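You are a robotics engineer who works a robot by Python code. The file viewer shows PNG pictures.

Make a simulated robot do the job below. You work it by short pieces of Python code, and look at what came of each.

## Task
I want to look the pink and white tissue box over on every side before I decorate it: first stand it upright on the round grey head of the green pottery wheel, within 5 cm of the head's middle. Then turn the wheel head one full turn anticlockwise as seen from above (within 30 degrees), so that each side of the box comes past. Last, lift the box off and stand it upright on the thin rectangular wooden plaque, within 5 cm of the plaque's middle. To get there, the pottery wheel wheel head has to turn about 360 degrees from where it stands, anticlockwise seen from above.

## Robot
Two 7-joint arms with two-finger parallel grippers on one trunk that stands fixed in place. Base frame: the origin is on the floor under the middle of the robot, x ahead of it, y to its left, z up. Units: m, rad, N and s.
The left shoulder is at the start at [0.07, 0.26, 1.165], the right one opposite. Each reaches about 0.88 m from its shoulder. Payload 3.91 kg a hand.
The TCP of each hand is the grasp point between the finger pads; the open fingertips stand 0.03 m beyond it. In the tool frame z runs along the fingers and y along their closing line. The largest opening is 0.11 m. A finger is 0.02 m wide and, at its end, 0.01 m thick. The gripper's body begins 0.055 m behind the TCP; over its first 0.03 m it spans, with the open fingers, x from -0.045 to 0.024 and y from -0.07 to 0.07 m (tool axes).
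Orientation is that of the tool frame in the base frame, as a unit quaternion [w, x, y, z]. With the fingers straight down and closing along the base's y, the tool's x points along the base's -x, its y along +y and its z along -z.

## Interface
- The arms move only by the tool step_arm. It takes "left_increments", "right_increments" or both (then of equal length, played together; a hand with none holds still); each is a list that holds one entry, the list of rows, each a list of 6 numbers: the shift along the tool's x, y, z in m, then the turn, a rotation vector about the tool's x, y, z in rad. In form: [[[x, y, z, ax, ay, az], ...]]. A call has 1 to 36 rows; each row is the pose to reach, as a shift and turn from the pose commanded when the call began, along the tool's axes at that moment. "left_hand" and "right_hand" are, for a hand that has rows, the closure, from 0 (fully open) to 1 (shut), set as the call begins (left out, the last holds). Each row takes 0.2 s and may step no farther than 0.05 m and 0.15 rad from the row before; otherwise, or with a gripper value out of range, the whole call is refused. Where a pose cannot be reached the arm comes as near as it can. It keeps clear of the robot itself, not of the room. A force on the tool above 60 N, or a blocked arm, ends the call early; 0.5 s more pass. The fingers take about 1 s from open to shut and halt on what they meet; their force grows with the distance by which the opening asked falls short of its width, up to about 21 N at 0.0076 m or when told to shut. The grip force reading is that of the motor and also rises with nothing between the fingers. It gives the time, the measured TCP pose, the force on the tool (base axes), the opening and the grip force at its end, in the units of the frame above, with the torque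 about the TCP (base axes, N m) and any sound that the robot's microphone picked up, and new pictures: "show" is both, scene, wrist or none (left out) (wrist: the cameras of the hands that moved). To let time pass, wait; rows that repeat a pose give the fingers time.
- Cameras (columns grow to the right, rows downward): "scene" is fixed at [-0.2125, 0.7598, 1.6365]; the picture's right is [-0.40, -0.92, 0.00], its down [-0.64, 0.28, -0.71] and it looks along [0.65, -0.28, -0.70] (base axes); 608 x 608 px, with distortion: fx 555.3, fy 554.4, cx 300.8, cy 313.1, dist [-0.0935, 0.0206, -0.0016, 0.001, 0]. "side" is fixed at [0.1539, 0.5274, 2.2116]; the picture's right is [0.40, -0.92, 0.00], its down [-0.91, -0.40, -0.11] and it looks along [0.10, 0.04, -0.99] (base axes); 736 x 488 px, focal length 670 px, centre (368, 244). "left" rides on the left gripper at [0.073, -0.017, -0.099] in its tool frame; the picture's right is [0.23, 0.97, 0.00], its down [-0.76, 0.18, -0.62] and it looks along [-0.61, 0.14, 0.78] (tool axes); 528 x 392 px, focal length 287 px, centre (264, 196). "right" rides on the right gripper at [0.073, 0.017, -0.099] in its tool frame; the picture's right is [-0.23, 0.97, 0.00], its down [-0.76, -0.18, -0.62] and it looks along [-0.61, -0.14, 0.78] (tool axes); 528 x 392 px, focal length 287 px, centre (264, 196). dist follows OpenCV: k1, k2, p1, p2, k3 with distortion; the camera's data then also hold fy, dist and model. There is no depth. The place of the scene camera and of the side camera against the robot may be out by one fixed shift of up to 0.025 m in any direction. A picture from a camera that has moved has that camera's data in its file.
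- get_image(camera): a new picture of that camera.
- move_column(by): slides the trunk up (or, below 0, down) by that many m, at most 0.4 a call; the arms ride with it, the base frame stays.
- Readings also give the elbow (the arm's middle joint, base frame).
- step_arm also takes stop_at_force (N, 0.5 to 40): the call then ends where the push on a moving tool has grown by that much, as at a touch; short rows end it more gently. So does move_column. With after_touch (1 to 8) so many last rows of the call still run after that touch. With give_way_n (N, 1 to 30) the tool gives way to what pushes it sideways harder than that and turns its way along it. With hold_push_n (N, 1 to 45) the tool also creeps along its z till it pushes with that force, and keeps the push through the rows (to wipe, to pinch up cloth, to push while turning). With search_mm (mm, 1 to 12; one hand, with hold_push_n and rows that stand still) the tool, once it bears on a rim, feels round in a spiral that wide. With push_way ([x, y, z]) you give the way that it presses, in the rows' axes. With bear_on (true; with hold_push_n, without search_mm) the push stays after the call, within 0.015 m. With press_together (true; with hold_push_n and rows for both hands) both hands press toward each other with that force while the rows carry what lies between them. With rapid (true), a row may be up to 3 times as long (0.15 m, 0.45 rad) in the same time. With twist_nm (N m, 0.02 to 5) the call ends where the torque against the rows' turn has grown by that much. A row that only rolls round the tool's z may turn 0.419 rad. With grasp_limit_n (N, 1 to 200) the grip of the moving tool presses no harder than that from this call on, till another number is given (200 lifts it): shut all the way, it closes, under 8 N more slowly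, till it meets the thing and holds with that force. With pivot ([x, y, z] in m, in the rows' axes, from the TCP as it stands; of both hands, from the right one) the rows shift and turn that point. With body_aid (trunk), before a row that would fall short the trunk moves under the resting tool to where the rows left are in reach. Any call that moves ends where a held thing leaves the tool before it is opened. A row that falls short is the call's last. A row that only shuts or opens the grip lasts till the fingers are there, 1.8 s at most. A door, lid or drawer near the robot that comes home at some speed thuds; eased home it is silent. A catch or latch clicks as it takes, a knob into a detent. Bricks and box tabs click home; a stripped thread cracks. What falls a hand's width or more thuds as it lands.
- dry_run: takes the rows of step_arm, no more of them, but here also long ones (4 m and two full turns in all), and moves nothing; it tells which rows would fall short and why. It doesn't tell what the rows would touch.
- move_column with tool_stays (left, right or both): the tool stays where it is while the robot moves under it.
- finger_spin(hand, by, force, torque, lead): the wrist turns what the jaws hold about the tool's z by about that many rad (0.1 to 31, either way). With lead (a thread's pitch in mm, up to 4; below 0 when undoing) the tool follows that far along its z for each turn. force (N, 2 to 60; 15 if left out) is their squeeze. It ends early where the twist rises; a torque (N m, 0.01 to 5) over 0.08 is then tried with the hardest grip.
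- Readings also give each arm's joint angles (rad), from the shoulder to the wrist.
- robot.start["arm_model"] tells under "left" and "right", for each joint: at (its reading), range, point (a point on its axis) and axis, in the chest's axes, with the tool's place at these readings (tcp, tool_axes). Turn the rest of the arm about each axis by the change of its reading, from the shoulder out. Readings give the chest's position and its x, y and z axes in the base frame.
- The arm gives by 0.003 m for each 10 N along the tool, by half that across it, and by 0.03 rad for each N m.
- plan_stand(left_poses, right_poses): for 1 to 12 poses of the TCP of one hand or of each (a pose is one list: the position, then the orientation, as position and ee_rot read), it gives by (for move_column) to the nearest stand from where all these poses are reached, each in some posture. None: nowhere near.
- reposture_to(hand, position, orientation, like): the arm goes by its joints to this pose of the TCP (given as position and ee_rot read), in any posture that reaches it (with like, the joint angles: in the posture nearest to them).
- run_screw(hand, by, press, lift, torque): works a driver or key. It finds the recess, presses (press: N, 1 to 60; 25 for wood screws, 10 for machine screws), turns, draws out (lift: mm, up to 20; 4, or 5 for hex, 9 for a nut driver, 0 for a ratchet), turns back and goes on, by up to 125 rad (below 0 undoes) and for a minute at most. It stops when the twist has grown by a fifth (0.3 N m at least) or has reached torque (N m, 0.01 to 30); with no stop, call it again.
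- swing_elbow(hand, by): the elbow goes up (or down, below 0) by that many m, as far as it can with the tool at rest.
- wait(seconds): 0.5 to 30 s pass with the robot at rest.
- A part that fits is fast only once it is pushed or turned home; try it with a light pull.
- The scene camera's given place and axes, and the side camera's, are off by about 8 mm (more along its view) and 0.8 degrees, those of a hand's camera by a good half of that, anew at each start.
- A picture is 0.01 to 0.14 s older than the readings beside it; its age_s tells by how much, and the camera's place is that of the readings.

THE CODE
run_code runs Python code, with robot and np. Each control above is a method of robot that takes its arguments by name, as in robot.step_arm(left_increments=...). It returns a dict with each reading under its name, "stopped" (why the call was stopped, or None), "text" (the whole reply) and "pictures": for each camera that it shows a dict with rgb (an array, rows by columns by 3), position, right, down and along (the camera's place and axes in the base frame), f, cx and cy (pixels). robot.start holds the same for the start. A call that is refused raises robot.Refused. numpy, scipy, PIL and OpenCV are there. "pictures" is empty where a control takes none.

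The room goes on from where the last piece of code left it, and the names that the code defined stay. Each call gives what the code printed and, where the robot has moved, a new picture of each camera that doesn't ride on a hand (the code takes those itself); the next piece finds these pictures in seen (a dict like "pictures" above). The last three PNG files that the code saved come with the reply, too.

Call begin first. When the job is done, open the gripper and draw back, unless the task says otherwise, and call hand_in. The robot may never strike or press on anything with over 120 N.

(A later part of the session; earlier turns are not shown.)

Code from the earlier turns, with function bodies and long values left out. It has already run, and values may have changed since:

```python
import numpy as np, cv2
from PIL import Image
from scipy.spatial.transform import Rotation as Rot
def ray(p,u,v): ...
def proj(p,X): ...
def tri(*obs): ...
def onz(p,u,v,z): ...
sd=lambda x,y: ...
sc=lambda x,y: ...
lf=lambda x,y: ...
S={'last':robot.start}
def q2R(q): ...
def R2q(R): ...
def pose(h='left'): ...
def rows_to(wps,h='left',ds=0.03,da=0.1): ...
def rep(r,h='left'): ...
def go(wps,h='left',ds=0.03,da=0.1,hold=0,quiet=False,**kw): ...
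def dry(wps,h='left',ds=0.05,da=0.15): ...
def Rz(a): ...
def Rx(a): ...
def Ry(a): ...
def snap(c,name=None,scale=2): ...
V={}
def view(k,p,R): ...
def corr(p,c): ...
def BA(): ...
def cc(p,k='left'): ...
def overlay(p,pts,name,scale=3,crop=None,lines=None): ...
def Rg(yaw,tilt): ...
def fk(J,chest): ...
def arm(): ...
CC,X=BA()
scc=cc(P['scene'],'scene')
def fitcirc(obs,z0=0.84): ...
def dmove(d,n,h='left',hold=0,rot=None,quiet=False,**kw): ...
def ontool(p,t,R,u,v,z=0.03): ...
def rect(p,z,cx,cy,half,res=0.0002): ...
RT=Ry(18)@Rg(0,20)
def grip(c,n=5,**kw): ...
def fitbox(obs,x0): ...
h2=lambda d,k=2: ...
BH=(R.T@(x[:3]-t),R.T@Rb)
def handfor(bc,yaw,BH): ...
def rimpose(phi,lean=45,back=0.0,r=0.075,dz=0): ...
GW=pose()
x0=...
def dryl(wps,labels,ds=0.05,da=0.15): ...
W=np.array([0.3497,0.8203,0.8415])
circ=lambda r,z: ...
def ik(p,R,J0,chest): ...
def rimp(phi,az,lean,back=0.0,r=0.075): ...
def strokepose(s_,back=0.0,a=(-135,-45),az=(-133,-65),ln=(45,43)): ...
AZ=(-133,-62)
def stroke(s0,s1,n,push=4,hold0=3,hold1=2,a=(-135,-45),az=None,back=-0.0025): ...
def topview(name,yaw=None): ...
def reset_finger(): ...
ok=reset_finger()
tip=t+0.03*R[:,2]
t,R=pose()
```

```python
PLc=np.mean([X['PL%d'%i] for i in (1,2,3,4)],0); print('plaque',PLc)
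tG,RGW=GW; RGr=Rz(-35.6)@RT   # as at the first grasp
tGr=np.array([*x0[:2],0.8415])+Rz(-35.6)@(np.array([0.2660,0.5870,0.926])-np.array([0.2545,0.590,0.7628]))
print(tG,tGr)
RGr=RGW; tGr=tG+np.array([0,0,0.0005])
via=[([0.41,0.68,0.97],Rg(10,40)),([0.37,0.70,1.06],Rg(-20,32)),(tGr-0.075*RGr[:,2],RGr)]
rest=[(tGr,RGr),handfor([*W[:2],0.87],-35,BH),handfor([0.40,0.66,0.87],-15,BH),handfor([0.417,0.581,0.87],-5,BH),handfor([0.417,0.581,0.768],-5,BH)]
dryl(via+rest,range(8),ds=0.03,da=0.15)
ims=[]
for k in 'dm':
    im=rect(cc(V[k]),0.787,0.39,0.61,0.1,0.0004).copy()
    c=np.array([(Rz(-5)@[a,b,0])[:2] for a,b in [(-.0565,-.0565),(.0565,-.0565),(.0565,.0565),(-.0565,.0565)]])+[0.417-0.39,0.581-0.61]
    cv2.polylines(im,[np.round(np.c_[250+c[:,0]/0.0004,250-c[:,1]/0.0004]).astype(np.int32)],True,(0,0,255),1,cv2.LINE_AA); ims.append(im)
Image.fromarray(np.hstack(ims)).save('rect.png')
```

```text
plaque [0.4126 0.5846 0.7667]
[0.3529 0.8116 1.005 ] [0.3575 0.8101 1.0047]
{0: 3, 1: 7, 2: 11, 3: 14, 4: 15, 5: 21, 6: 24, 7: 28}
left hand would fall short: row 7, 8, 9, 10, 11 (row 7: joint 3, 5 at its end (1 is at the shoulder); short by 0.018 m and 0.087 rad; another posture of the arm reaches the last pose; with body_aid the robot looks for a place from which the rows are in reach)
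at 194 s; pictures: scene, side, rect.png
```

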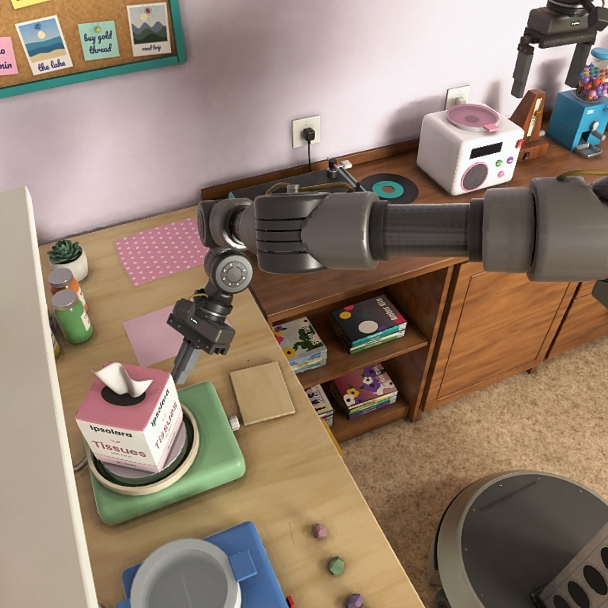

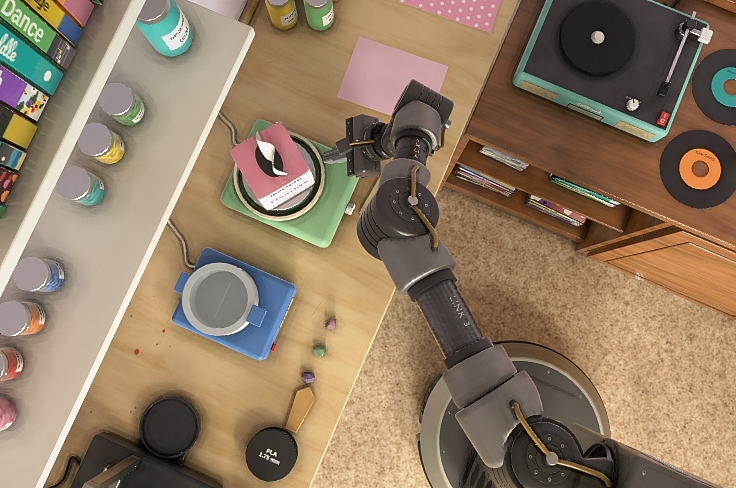

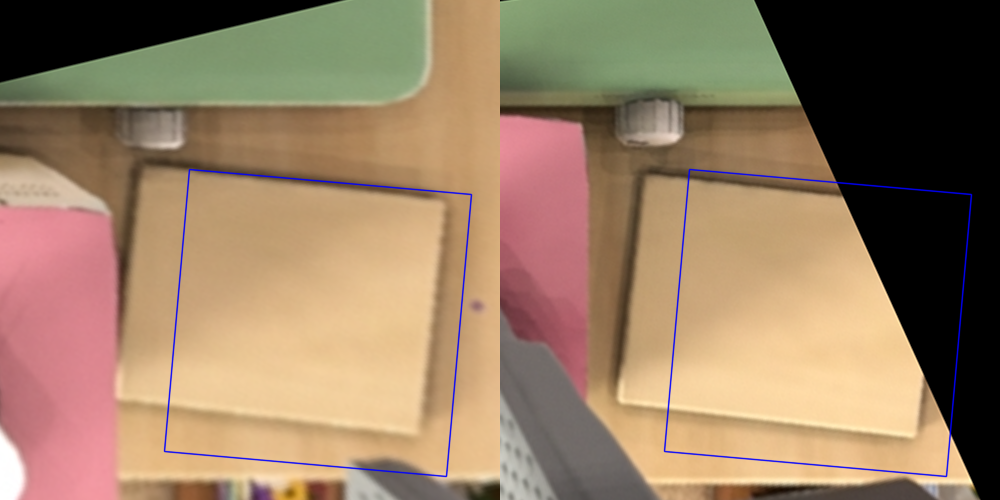

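```python
wp=[([0.40,0.68,0.93],Rg(10,40)),([0.35,0.65,0.97],Rg(-15,32))]
dry(wp,ds=0.02,da=0.08)
go(wp,ds=0.02,da=0.08,hold=1)
r=robot.swing_elbow(hand='left',by=0.15); S['last']=r; rep(r); print(r['text'][-300:])
print(arm())
via=[([0.355,0.69,1.06],Rg(-25,30)),(tGr-0.075*RGr[:,2],RGr)]
dryl(via+rest,range(7),ds=0.03,da=0.15)
```

```text
every row is in reach
t 197.0 stop None pos [0.3513, 0.6509, 0.971] q [-0.168, 0.762, 0.585, 0.219] F [0.7, -0.3, -0.8] M [0.0, 0.0, 0.0] w 0.0 gf 0.1 
   J [1.742, 1.489, -2.056, 1.976, -1.412, -0.654, 0.258] elb [0.1292, 0.6351, 1.2788] chest z 1.2832
t 198.5 stop None pos [0.3514, 0.6512, 0.9716] q [-0.169, 0.762, 0.585, 0.219] F [-1.4, 0.2, 0.5] M [0.04, -0.08, -0.04] w 0.0 gf 0.1 
   J [2.023, 1.461, -2.398, 1.974, -1.344, -0.644, 0.265] elb [0.1365, 0.6337, 1.2942] chest z 1.2882
ight_gripper_force: 0.0
right_joint angles: [2.461, -0.089, -2.004, 1.583, -1.016, 0.88, -2.985]
right_elbow: [0.3206, -0.1972, 1.5698]
trunk travel left (down, up): [-0.798, 0.142]
chest position: [0.0006, 0.0008, 1.2882]
chest axes: [[1.0, 0.0, 0.0001], [0.0, 1.0, -0.0002], [-0.0001, 0.0002, 1.0]]
[[0.0705 0.1883 1.2883]
 [0.0705 0.2607 1.2883]
 [0.0817 0.3735 1.2937]
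 [0.1366 0.6345 1.2951]
 [0.3394 0.5557 1.209 ]
 [0.3263 0.5537 1.1326]
 [0.3338 0.5819 1.086 ]
 [0.3523 0.651  0.9715]]
{0: 4, 1: 7, 2: 10, 3: 11, 4: 17, 5: 20, 6: 24}
left hand would fall short: row 24 (row 24: joint 1, 2 at its end (1 is at the shoulder); short by 0.022 m and 0.0 rad; another posture of the arm reaches the last pose; with body_aid the robot looks for a place from which the rows are in reach)
at 198 s; pictures: scene, side
```

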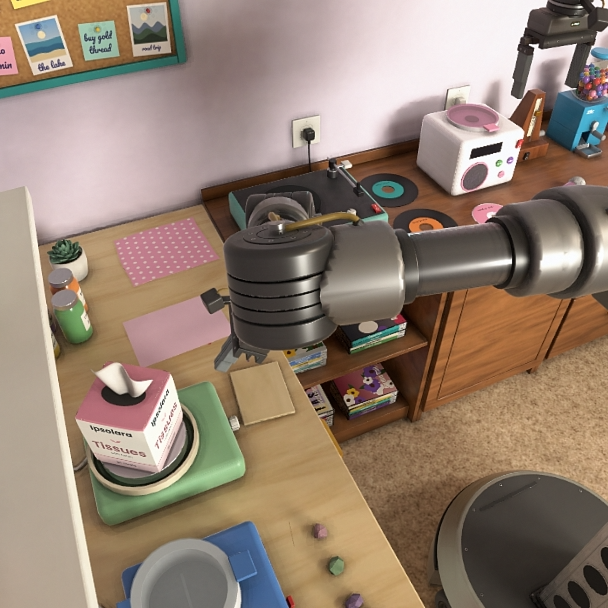

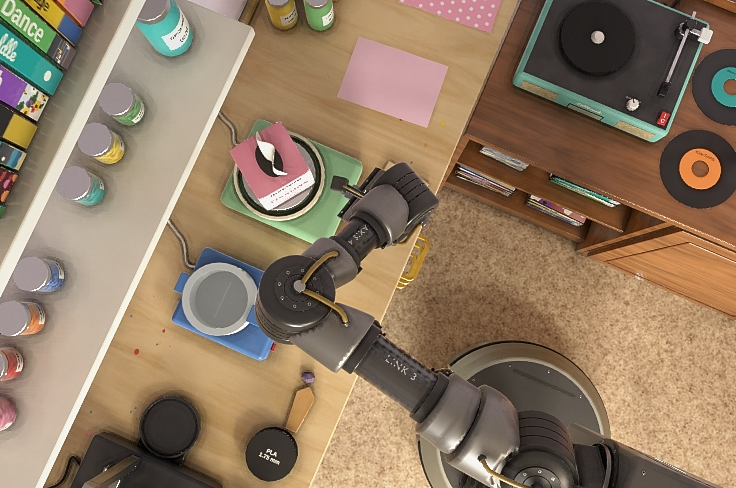

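```python
Jn=np.array(S['last']['left_joint angles']); ch=np.array(S['last']['chest position'])
tp,Rp=np.array([0.35,0.64,1.02]),Rg(-15,30)
Jt,e=ik(tp,Rp,np.array([-0.1,1.85,-0.35,2.0,-1.2,-0.35,0.2]),ch); print(Jt,e)
for u in np.linspace(0,1,7):
    pts,Rt=fk(Jn+(Jt-Jn)*u,ch); print(round(u,2),'tip',pts[-1]+0.03*Rt[:,2],'elbow',pts[3],'J5',pts[4])
```

```text
[-0.4729  1.9483 -0.0514  2.0794 -1.1216 -0.4463  0.3831] 0.002843236617439571
0.0 tip [0.3564 0.6664 0.9461] elbow [0.1366 0.6345 1.2951] J5 [0.3394 0.5557 1.209 ]
0.17 tip [0.3243 0.6537 0.9162] elbow [0.1099 0.6382 1.2767] J5 [0.3146 0.5659 1.1892]
0.33 tip [0.2904 0.6632 0.9135] elbow [0.0803 0.6402 1.283 ] J5 [0.2868 0.5817 1.1897]
0.5 tip [0.2687 0.6845 0.9344] elbow [0.0629 0.6396 1.3112] J5 [0.2684 0.5939 1.209 ]
0.67 tip [0.2716 0.7011 0.968 ] elbow [0.0696 0.6353 1.3504] J5 [0.2703 0.5938 1.2374]
0.83 tip [0.3036 0.6956 0.9948] elbow [0.1041 0.6265 1.3845] J5 [0.2953 0.5754 1.2596]
1.0 tip [0.3539 0.6545 0.994 ] elbow [0.161  0.613  1.3972] J5 [0.3354 0.5373 1.2607]
at 198 s; pictures: none, as the robot has not moved
```

```python
tp,Rp=np.array([0.39,0.58,1.03]),Rg(-15,22)
dry([(tp,Rp)],ds=0.02,da=0.08)
go([(tp,Rp)],ds=0.02,da=0.08,hold=1)
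Jn=np.array(S['last']['left_joint angles']); ch=np.array(S['last']['chest position'])
Jt,e=ik(tp,Rp,np.array([-0.1,1.9,-0.4,2.1,-1.2,-0.3,0.4]),ch); print(Jt,e)
okp=True
for u in np.linspace(0,1,7):
    pts,Rt=fk(Jn+(Jt-Jn)*u,ch); tip=pts[-1]+0.03*Rt[:,2]; print(round(u,2),'tip',tip,'elbow',pts[3],'J5',pts[4])
    okp&=(tip[1]<0.68 and tip[2]>0.88 and pts[3][1]<0.68)
if okp:
    r=robot.reposture_to(hand='left',position=[float(v) for v in tp],orientation=R2q(Rp),like=[float(v) for v in Jt]); S['last']=r; rep(r)
    dryl(via+rest,range(7),ds=0.03,da=0.15)
```

```text
every row is in reach
t 200.3 stop None pos [0.3884, 0.5784, 1.0282] q [-0.115, 0.78, 0.597, 0.151] F [0.7, 0.4, -0.7] M [0.02, 0.02, -0.01] w 0.0 gf 0.1 
   J [2.178, 1.288, -2.384, 2.053, -1.466, -0.307, 0.463] elb [0.1875, 0.6167, 1.3402] chest z 1.2903
[-0.6482  2.1654  0.0649  2.082  -0.9709 -0.2171  0.5303] 0.002197318020129695
0.0 tip [0.3933 0.5903 1.0023] elbow [0.1877 0.6193 1.3439] J5 [0.3797 0.5002 1.2827]
0.17 tip [0.3544 0.5611 0.9362] elbow [0.152  0.6329 1.2892] J5 [0.3508 0.525  1.2291]
0.33 tip [0.3053 0.5781 0.9151] elbow [0.0972 0.6406 1.2816] J5 [0.3051 0.5605 1.21  ]
0.5 tip [0.2678 0.6247 0.9361] elbow [0.059  0.6401 1.3213] J5 [0.2682 0.589  1.2295]
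0.67 tip [0.2678 0.6665 0.9849] elbow [0.0663 0.6294 1.3856] J5 [0.2674 0.5933 1.2715]
0.83 tip [0.3189 0.6645 1.0223] elbow [0.1273 0.6073 1.4376] J5 [0.3111 0.5622 1.2999]
1.0 tip [0.3929 0.5909 1.0022] elbow [0.225  0.5741 1.4422] J5 [0.3758 0.4947 1.2818]
t 206.3 stop None pos [0.3899, 0.5809, 1.0305] q [-0.116, 0.778, 0.599, 0.152] F [0.3, -0.4, 1.1] M [0.0, -0.01, -0.01] w 0.0 gf 0.2 
   J [-0.639, 2.168, 0.059, 2.08, -0.972, -0.213, 0.529] elb [0.2243, 0.5727, 1.4369] chest z 1.2872
{0: 4, 1: 7, 2: 10, 3: 11, 4: 17, 5: 20, 6: 24}
left hand would fall short: row 24 (row 24: joint 1, 2 at its end (1 is at the shoulder); short by 0.022 m and 0.0 rad; another posture of the arm reaches the last pose; with body_aid the robot looks for a place from which the rows are in reach)
at 206 s; pictures: scene, side
```

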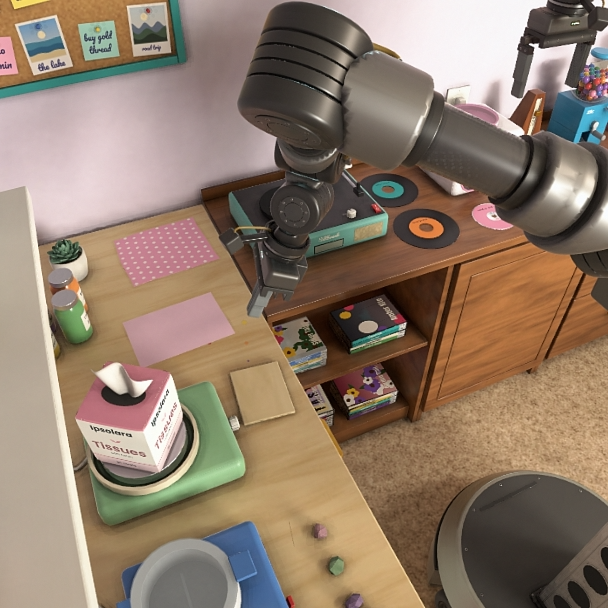

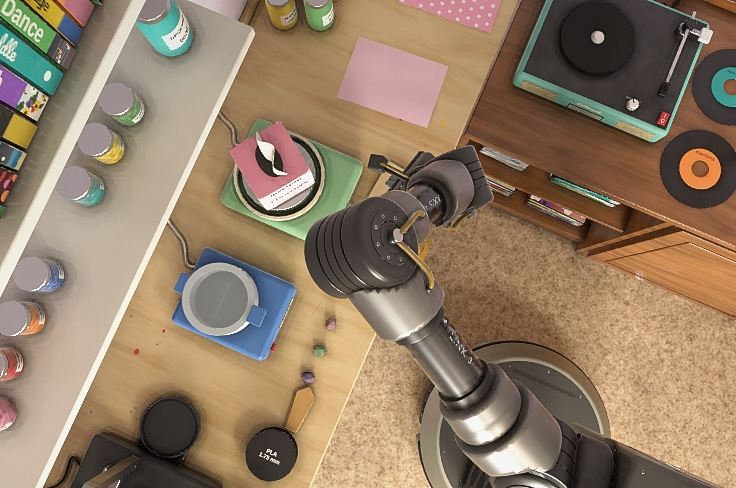

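```python
r=robot.move_column(by=-0.122,tool_stays='left'); S['last']=r; rep(r)
dryl(via+rest,range(7),ds=0.03,da=0.15)
```

```text
t 208.8 stop None pos [0.3895, 0.581, 1.0305] q [-0.116, 0.778, 0.599, 0.152] F [0.0, 0.5, -0.4] M [-0.02, 0.03, 0.02] w 0.0 gf 0.1 
   J [-0.286, 2.262, 0.021, 2.098, -1.129, 0.061, 0.468] elb [0.1663, 0.5503, 1.3919] chest z 1.1664
{0: 4, 1: 7, 2: 10, 3: 11, 4: 17, 5: 20, 6: 24}
every row is in reach
at 209 s; pictures: scene, side
```

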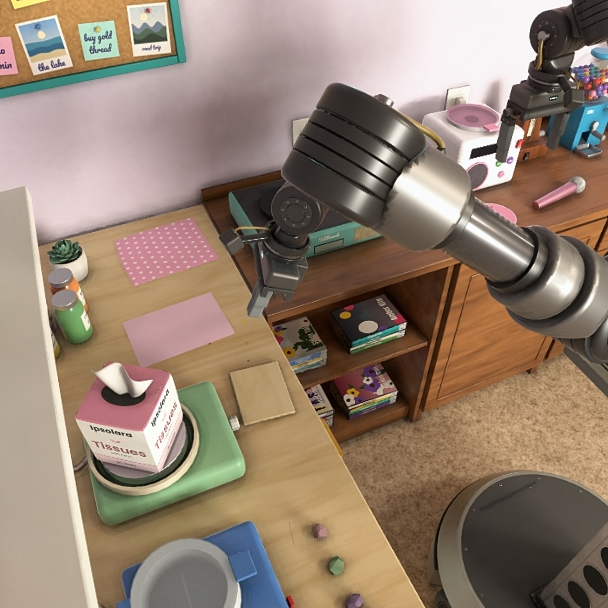

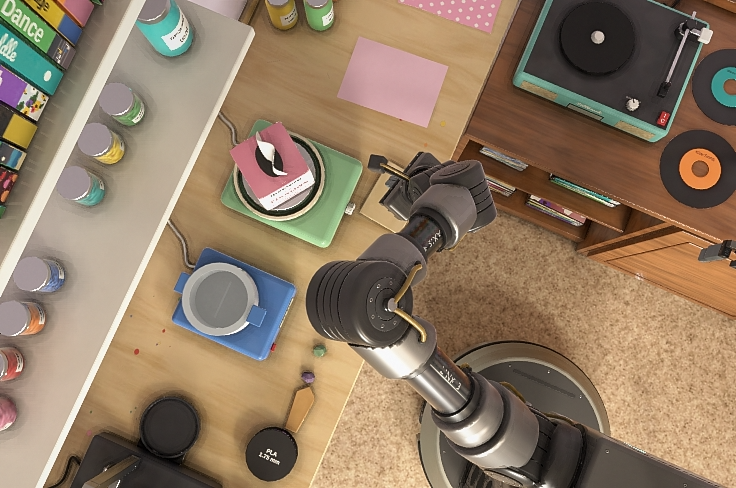

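```python
go([([0.36,0.69,1.07],Rg(-25,27)),(tGr-0.08*RGr[:,2],RGr)],ds=0.018,da=0.07,left_hand=0.70)
go([(tGr-0.06*RGr[:,2],RGr)],ds=0.008,hold=2)
S['last']=robot.wait(seconds=0.5); rep(S['last'])
V['x']=snap('left','i2.png',2); V['x']['tcp']=pose()
print(arm())
```

```text
t 211.8 stop None pos [0.3593, 0.773, 1.0745] q [-0.239, 0.875, 0.414, 0.071] F [-0.2, 0.3, -0.3] M [0.02, 0.0, -0.01] w 0.033 gf 0.1 
   J [-0.309, 2.262, -0.26, 1.496, -1.122, 0.211, -0.588] elb [0.1687, 0.5568, 1.3823] chest z 1.1646
t 212.8 stop None pos [0.358, 0.7835, 1.0566] q [-0.242, 0.874, 0.414, 0.074] F [-0.2, -0.3, -0.8] M [-0.01, 0.02, -0.01] w 0.033 gf 0.1 
   J [-0.328, 2.231, -0.269, 1.487, -1.096, 0.175, -0.586] elb [0.171, 0.5644, 1.3719] chest z 1.1646
t 213.3 stop None pos [0.358, 0.7833, 1.0568] q [-0.242, 0.874, 0.414, 0.074] F [0.2, 0.2, 0.1] M [0.02, 0.04, -0.01] w 0.033 gf 0.2 
   J [-0.328, 2.231, -0.269, 1.487, -1.096, 0.175, -0.586] elb [0.171, 0.5644, 1.3719] chest z 1.1646
[[0.0699 0.1877 1.1647]
 [0.0699 0.2601 1.1647]
 [0.0923 0.3497 1.2306]
 [0.1709 0.5639 1.3688]
 [0.374  0.641  1.2815]
 [0.3702 0.6898 1.2214]
 [0.3663 0.7166 1.1735]
 [0.3568 0.7822 1.0559]]
at 213 s; pictures: scene, side, i2.png
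```

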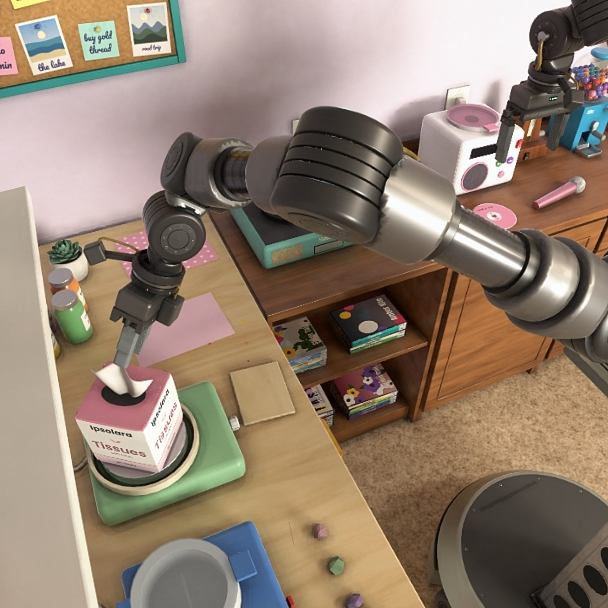

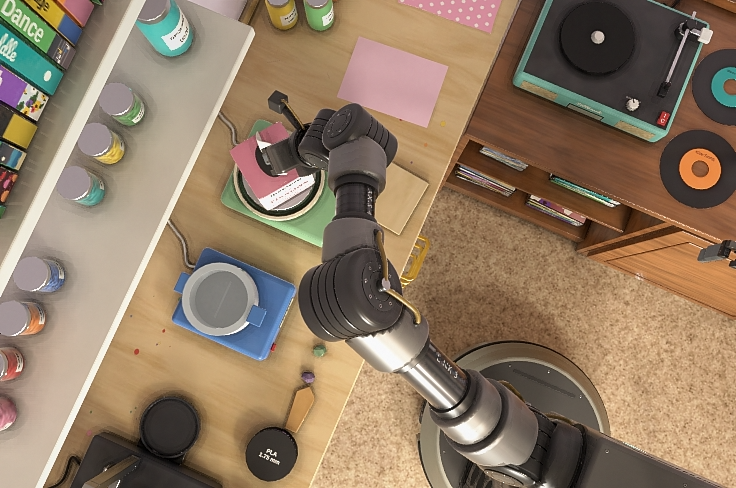

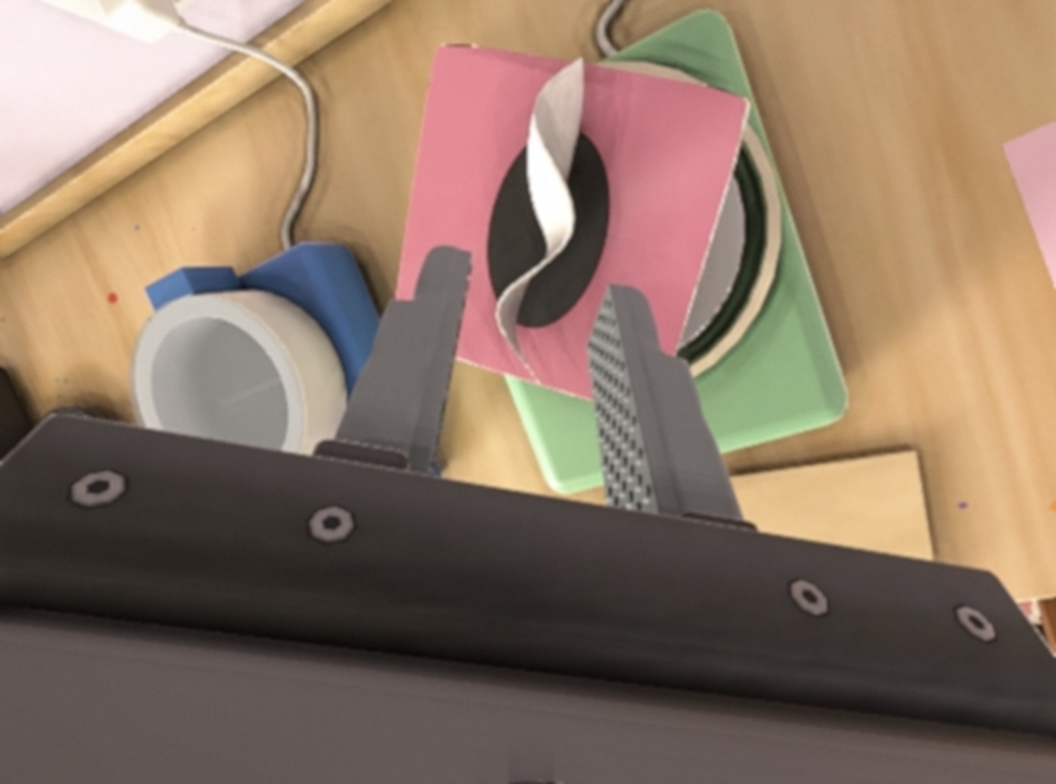

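```python
r=go([(tGr,RGr)],ds=0.003,stop_at_force=3)
t,R=pose(); print('err',t-tGr)
if np.linalg.norm(t-tGr)<0.004:
    grip(0.80,3)
    grip(1.0,6,grasp_limit_n=4)
    grip(1.0,5,grasp_limit_n=14)
S['last']=robot.wait(seconds=0.5); rep(S['last'])
V['y']=snap('left','i2.png',2); V['y']['tcp']=pose()
```

```text
t 217.8 stop None pos [0.3524, 0.811, 1.0066] q [-0.242, 0.872, 0.419, 0.073] F [-0.4, -0.5, 0.0] M [-0.01, -0.01, 0.0] w 0.033 gf 0.0 
   J [-0.428, 2.149, -0.267, 1.401, -1.018, 0.134, -0.613] elb [0.1782, 0.5832, 1.3351] chest z 1.1646
err [-0.0005 -0.0006  0.0011]
t 219.0 stop None pos [0.3527, 0.8115, 1.0067] q [-0.239, 0.873, 0.419, 0.07] F [0.8, 0.3, 1.2] M [-0.02, 0.0, -0.02] w 0.0219 gf 0.0 
   J [-0.435, 2.149, -0.265, 1.391, -1.018, 0.148, -0.62] elb [0.1816, 0.581, 1.3361] chest z 1.1646
t 221.0 stop None pos [0.3523, 0.8109, 1.0066] q [-0.242, 0.873, 0.418, 0.072] F [-0.3, 0.2, 0.0] M [0.01, 0.03, -0.01] w 0.0182 gf 2.7 
   J [-0.428, 2.149, -0.267, 1.401, -1.018, 0.136, -0.613] elb [0.1808, 0.5807, 1.334] chest z 1.1646
t 222.1 stop None pos [0.3523, 0.8112, 1.0065] q [-0.239, 0.873, 0.419, 0.074] F [-0.2, -0.5, 0.3] M [0.0, 0.07, 0.0] w 0.0183 gf 11.3 
   J [-0.422, 2.145, -0.269, 1.4, -1.016, 0.136, -0.614] elb [0.1769, 0.5822, 1.3358] chest z 1.1646
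t 222.6 stop None pos [0.3523, 0.8112, 1.0065] q [-0.239, 0.873, 0.419, 0.074] F [0.7, -0.5, 0.8] M [0.05, 0.09, 0.0] w 0.0183 gf 12.0 
   J [-0.422, 2.145, -0.269, 1.4, -1.016, 0.136, -0.614] elb [0.1769, 0.5822, 1.3358] chest z 1.1646
at 223 s; pictures: scene, side, i2.png
```

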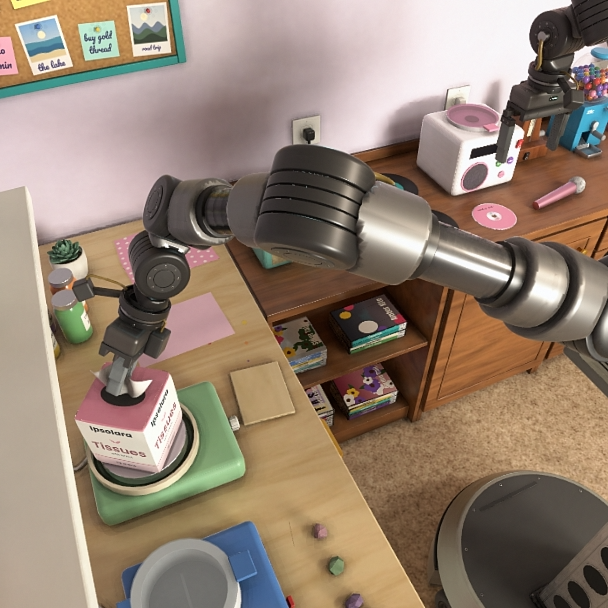

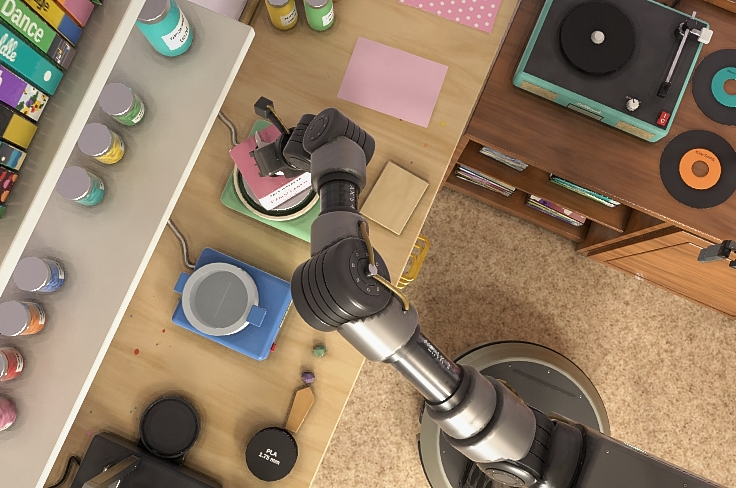

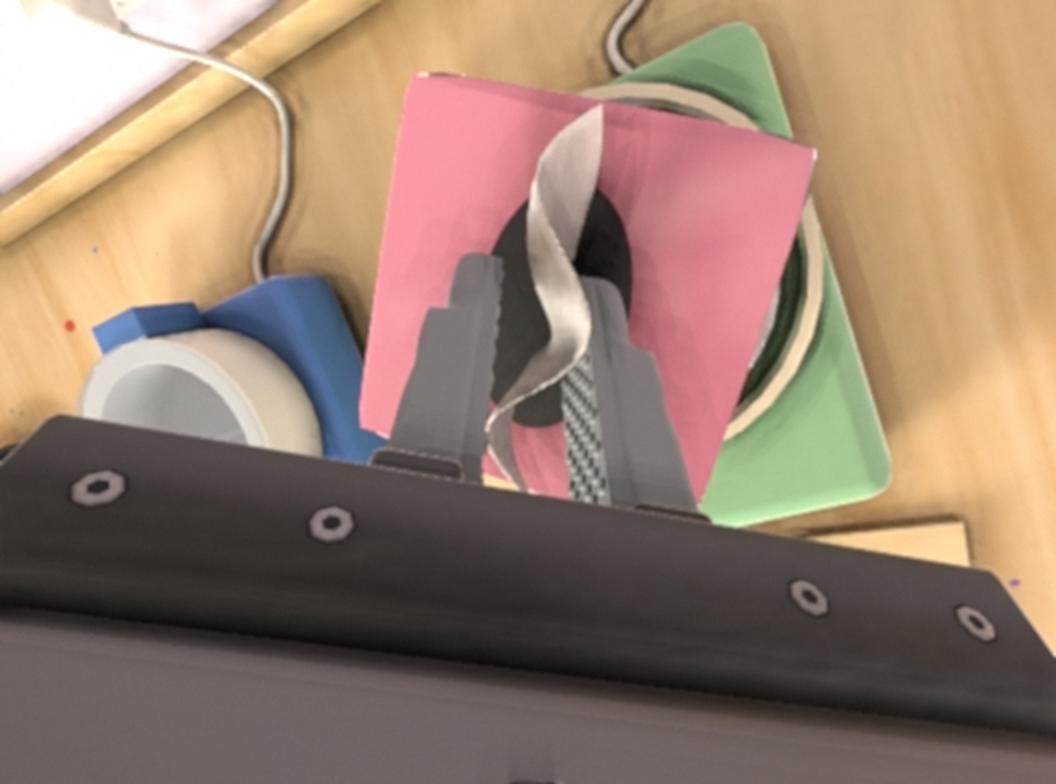

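```python
r=dmove([0,0,0.025],12,hold=1)
S['last']=robot.wait(seconds=2); rep(S['last'])
V['z']=snap('left','i2.png',2); V['z']['tcp']=pose()
p=snap('scene'); V['sz']=p
Image.fromarray(p['rgb']).crop((60,320,240,520)).resize((1080,1200),Image.LANCZOS).save('scene_c.png')
```

```text
t 225.3 stop None pos [0.3532, 0.8108, 1.0304] q [-0.238, 0.872, 0.42, 0.076] F [-0.1, -0.8, -1.0] M [0.0, 0.0, 0.0] w 0.0179 gf 11.7 
   J [-0.384, 2.175, -0.283, 1.391, -1.038, 0.175, -0.637] elb [0.1755, 0.5772, 1.3492] chest z 1.1646
t 227.3 stop None pos [0.3532, 0.8108, 1.0302] q [-0.238, 0.873, 0.42, 0.075] F [-0.2, 0.5, -2.5] M [-0.03, 0.0, 0.02] w 0.0179 gf 11.4 
   J [-0.386, 2.175, -0.283, 1.391, -1.04, 0.175, -0.637] elb [0.1755, 0.5772, 1.3492] chest z 1.1646
at 227 s; pictures: scene, side, i2.png, scene_c.png
```

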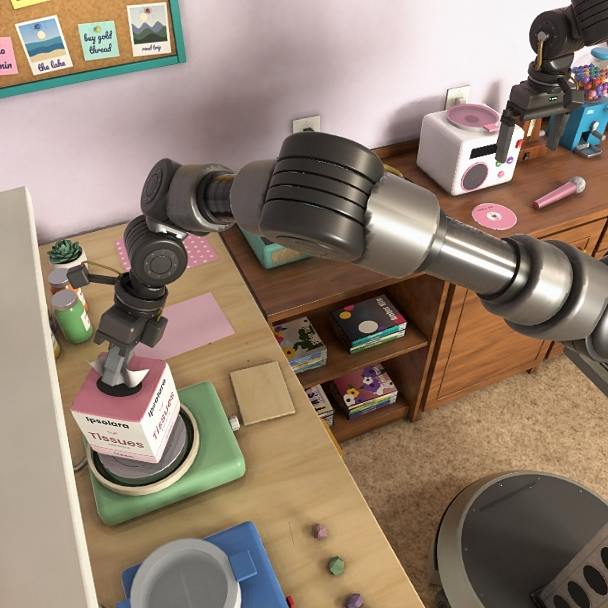

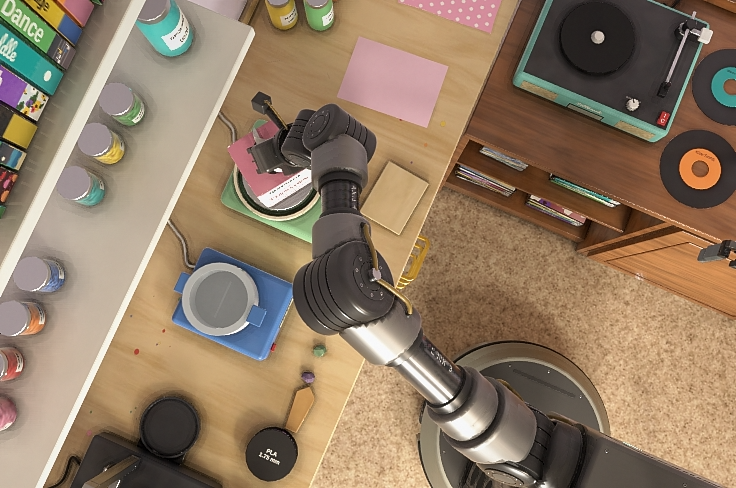

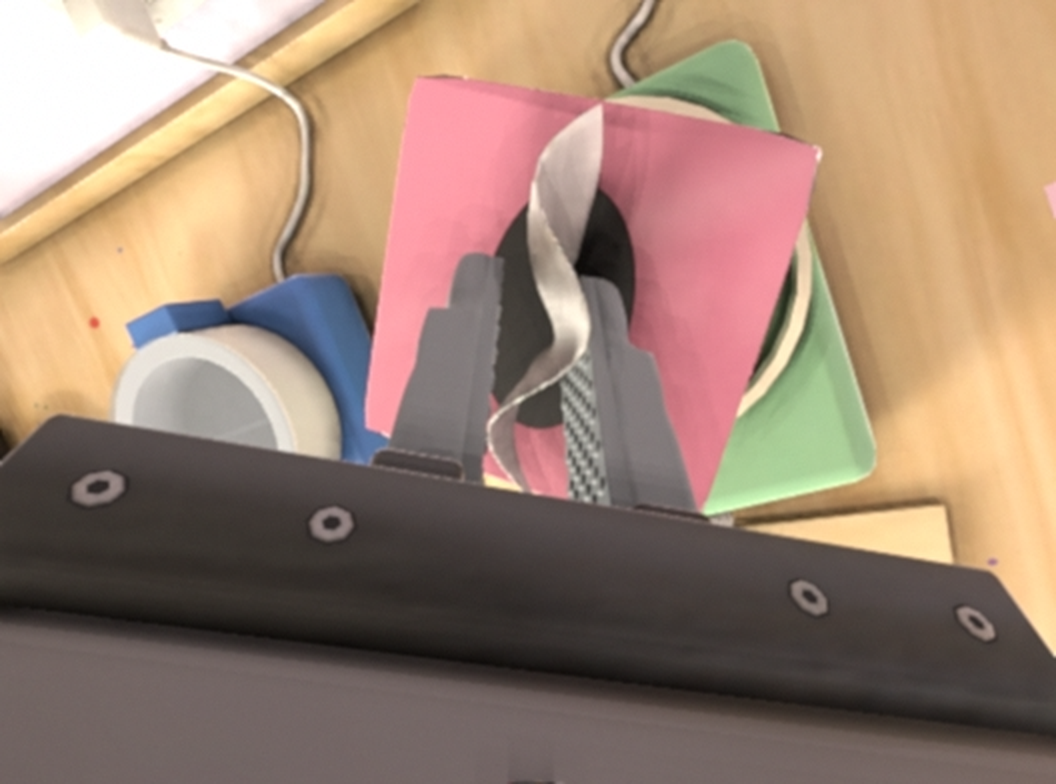

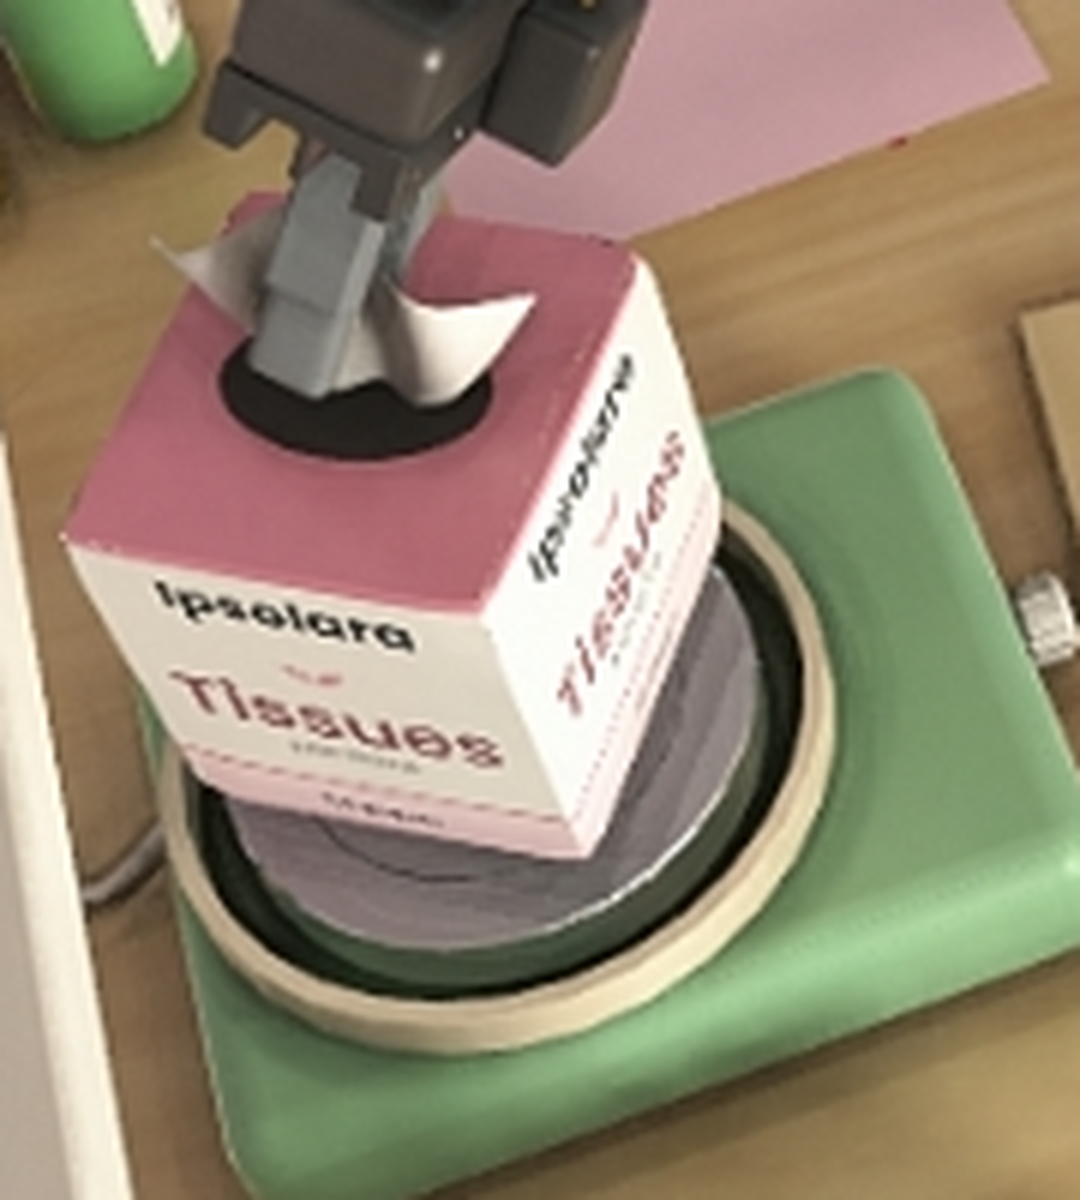

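```python
x=fitbox([(cc(V['z']),h2(dict(T2=(416,76),T3=(822,149),T1=(366,427),A=(603,103)))),
          (scc,{n:(60+x/6,320+y/6) for n,(x,y) in dict(T2=(64,538),T1=(482,613),T4=(638,253),B1=(586,860),B2=(203,786),A=(150,236)).items()})],np.r_[W,0,0,-0.6])
t,R=V['z']['tcp']; Rb=Rot.from_rotvec(x[3:]).as_matrix(); print('up',Rb[:,2])
BH2=(R.T@(x[:3]-t),R.T@Rb)
PT=np.array([0.417,0.581])
wp=[handfor([0.355,0.80,0.875],-33,BH2),handfor([0.40,0.66,0.875],-15,BH2),handfor([*PT,0.87],-5,BH2)]
dry(wp+[handfor([*PT,0.765],-5,BH2)],ds=0.02,da=0.08)
go(wp,ds=0.009,da=0.04)
go([handfor([*PT,0.815],-5,BH2)],ds=0.007,hold=2)
S['last']=robot.wait(seconds=0.5); rep(S['last'])
V['aa']=snap('left','i2.png',2); V['aa']['tcp']=pose()
p=snap('scene'); V['saa']=p
Image.fromarray(p['rgb']).crop((180,270,360,470)).resize((1080,1200),Image.LANCZOS).save('scene_c.png')
```

```text
box bottom centre [0.3522 0.8183 0.865 ] rotvec deg [ -1.2483  -1.3329 -34.695 ] rms px 1.080649817232243
up [-0.0155  0.0273  0.9995]
every row is in reach
t 233.5 stop None pos [0.4254, 0.5713, 1.0361] q [-0.265, 0.735, 0.624, 0.007] F [-0.8, -0.3, -1.1] M [-0.01, -0.02, 0.01] w 0.0179 gf 11.1 
   J [-0.714, 2.515, 0.204, 1.695, -1.342, 0.457, 0.374] elb [0.2951, 0.4777, 1.3828] chest z 1.1646
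t 235.7 stop None pos [0.4257, 0.5708, 0.9794] q [-0.264, 0.734, 0.626, 0.005] F [-0.2, -0.3, -1.3] M [-0.02, 0.0, 0.01] w 0.0179 gf 11.3 
   J [-0.831, 2.482, 0.225, 1.7, -1.267, 0.382, 0.459] elb [0.3154, 0.4867, 1.3476] chest z 1.1646
t 236.2 stop None pos [0.4257, 0.5708, 0.9795] q [-0.264, 0.733, 0.627, 0.006] F [-0.7, 0.1, -0.7] M [0.0, -0.03, -0.01] w 0.0179 gf 11.6 
   J [-0.831, 2.482, 0.225, 1.7, -1.267, 0.382, 0.459] elb [0.3126, 0.4866, 1.3467] chest z 1.1646
at 236 s; pictures: scene, side, i2.png, scene_c.png
```

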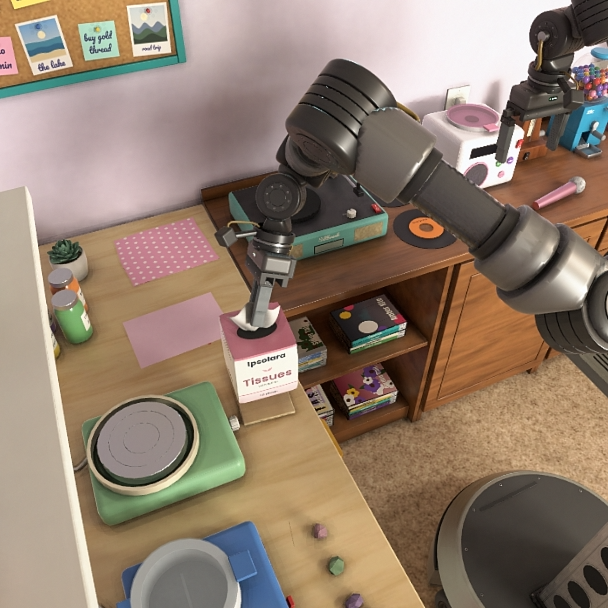

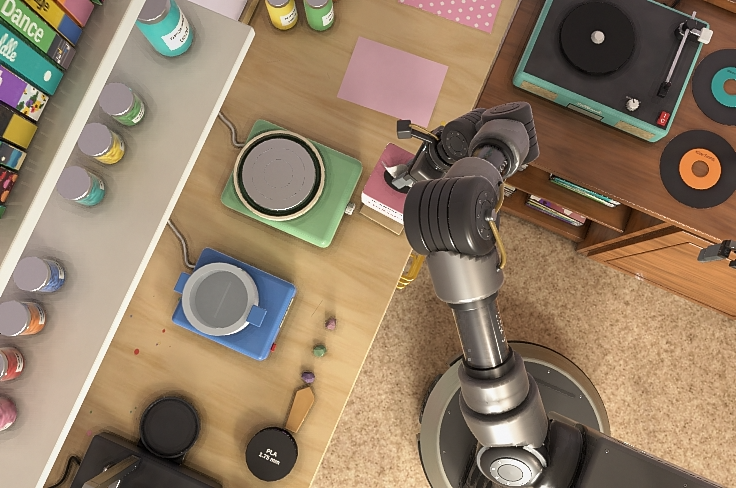

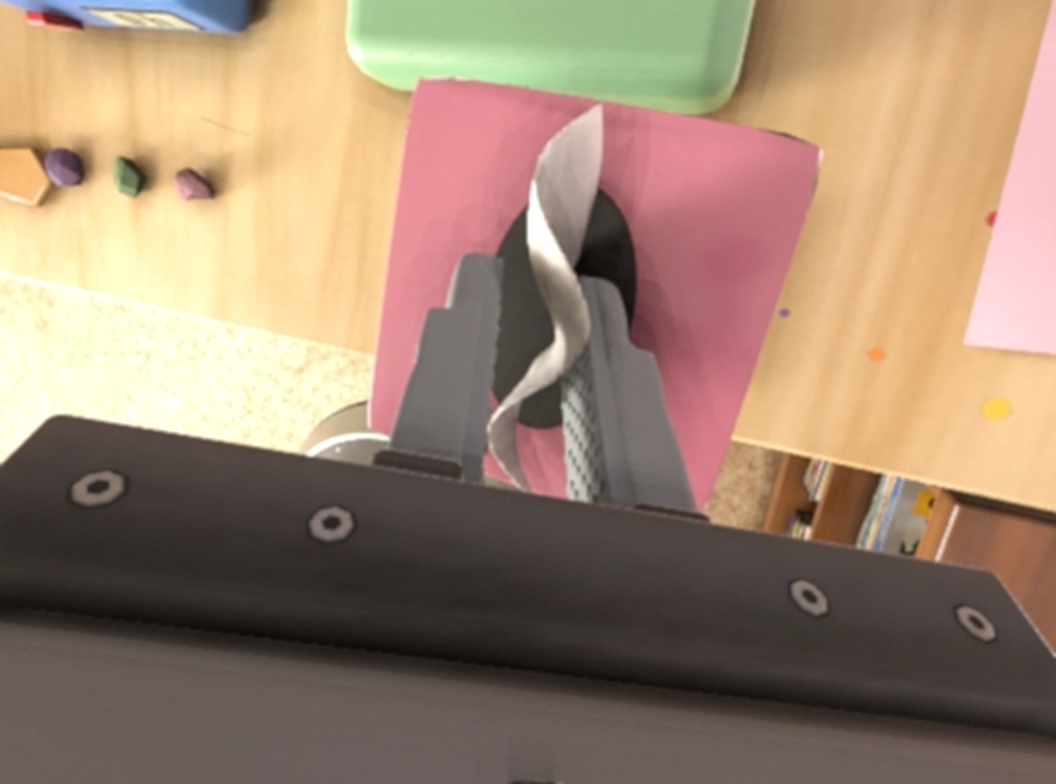

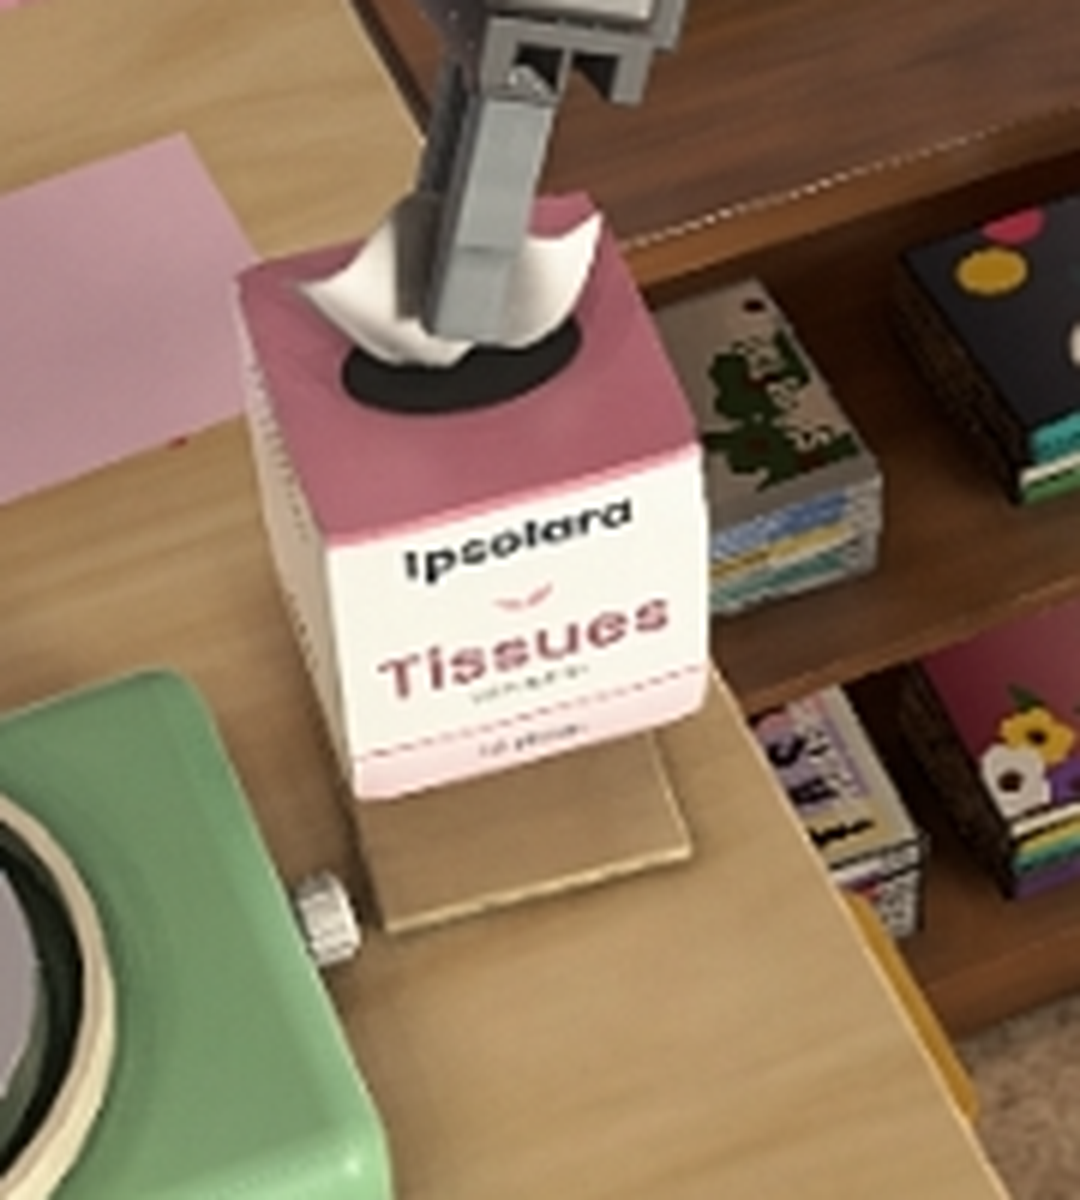

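```python
x=fitbox([(cc(V['aa']),h2(dict(T2=(420,78),T3=(824,148),T1=(368,426),A=(603,103)))),
          (scc,{n:(180+x/6,270+y/6) for n,(x,y) in dict(T2=(326,545),T1=(698,447),T3=(234,275),T4=(586,191),B1=(708,710),B2=(357,802),A=(292,287)).items()})],np.r_[PT,0.815,0,0,-0.1])
t,R=V['aa']['tcp']; Rb=Rot.from_rotvec(x[3:]).as_matrix(); print('up',Rb[:,2])
BH3=(R.T@(x[:3]-t),R.T@Rb)
PT=np.array([0.4165,0.5815])
r=go([handfor([*PT,0.780],-5,BH3)],ds=0.004,da=0.01,stop_at_force=3)
if not r['stopped']:
    r=dmove([0,0,-0.02],16,stop_at_force=3)
S['last']=robot.wait(seconds=1.5); rep(S['last'])
t,R=pose(); print('box bottom',t+R@BH3[0])
p=snap('scene')
Image.fromarray(p['rgb']).crop((180,270,360,470)).resize((1080,1200),Image.LANCZOS).save('scene_c.png')
```

```text
box bottom centre [0.4188 0.5798 0.814 ] rotvec deg [-0.1265 -0.8397 -4.8518] rms px 0.8014044385361953
up [-0.0145  0.0028  0.9999]
t 238.5 stop None pos [0.4254, 0.5739, 0.9465] q [-0.268, 0.732, 0.626, 0.003] F [0.4, -0.7, -0.4] M [0.02, -0.02, -0.02] w 0.0179 gf 11.4 
   J [-0.915, 2.475, 0.234, 1.684, -1.223, 0.344, 0.49] elb [0.3291, 0.4889, 1.3264] chest z 1.1646
t 241.1 stop stopped in row 10 (left hand): the force on the tool changed by as much as was asked; the commanded pose now lies on the row's line, as far along as the tool got pos [0.4245, 0.5749, 0.9354] q [-0.27, 0.733, 0.625, 0.001] F [0.2, -0.4, -1.1] M [-0.04, 0.02, 0.0] w 0.0179 gf 11.3 
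   J [-0.941, 2.475, 0.234, 1.676, -1.211, 0.337, 0.494] elb [0.3324, 0.4903, 1.3214] chest z 1.1646
t 242.6 stop None pos [0.4245, 0.5748, 0.9354] q [-0.271, 0.732, 0.625, 0.002] F [-0.5, 0.4, -2.2] M [-0.03, -0.04, -0.03] w 0.0179 gf 11.1 
   J [-0.941, 2.475, 0.234, 1.676, -1.213, 0.335, 0.494] elb [0.3328, 0.4884, 1.3195] chest z 1.1646
box bottom [0.415  0.5847 0.7701]
at 243 s; pictures: scene, side, scene_c.png
```

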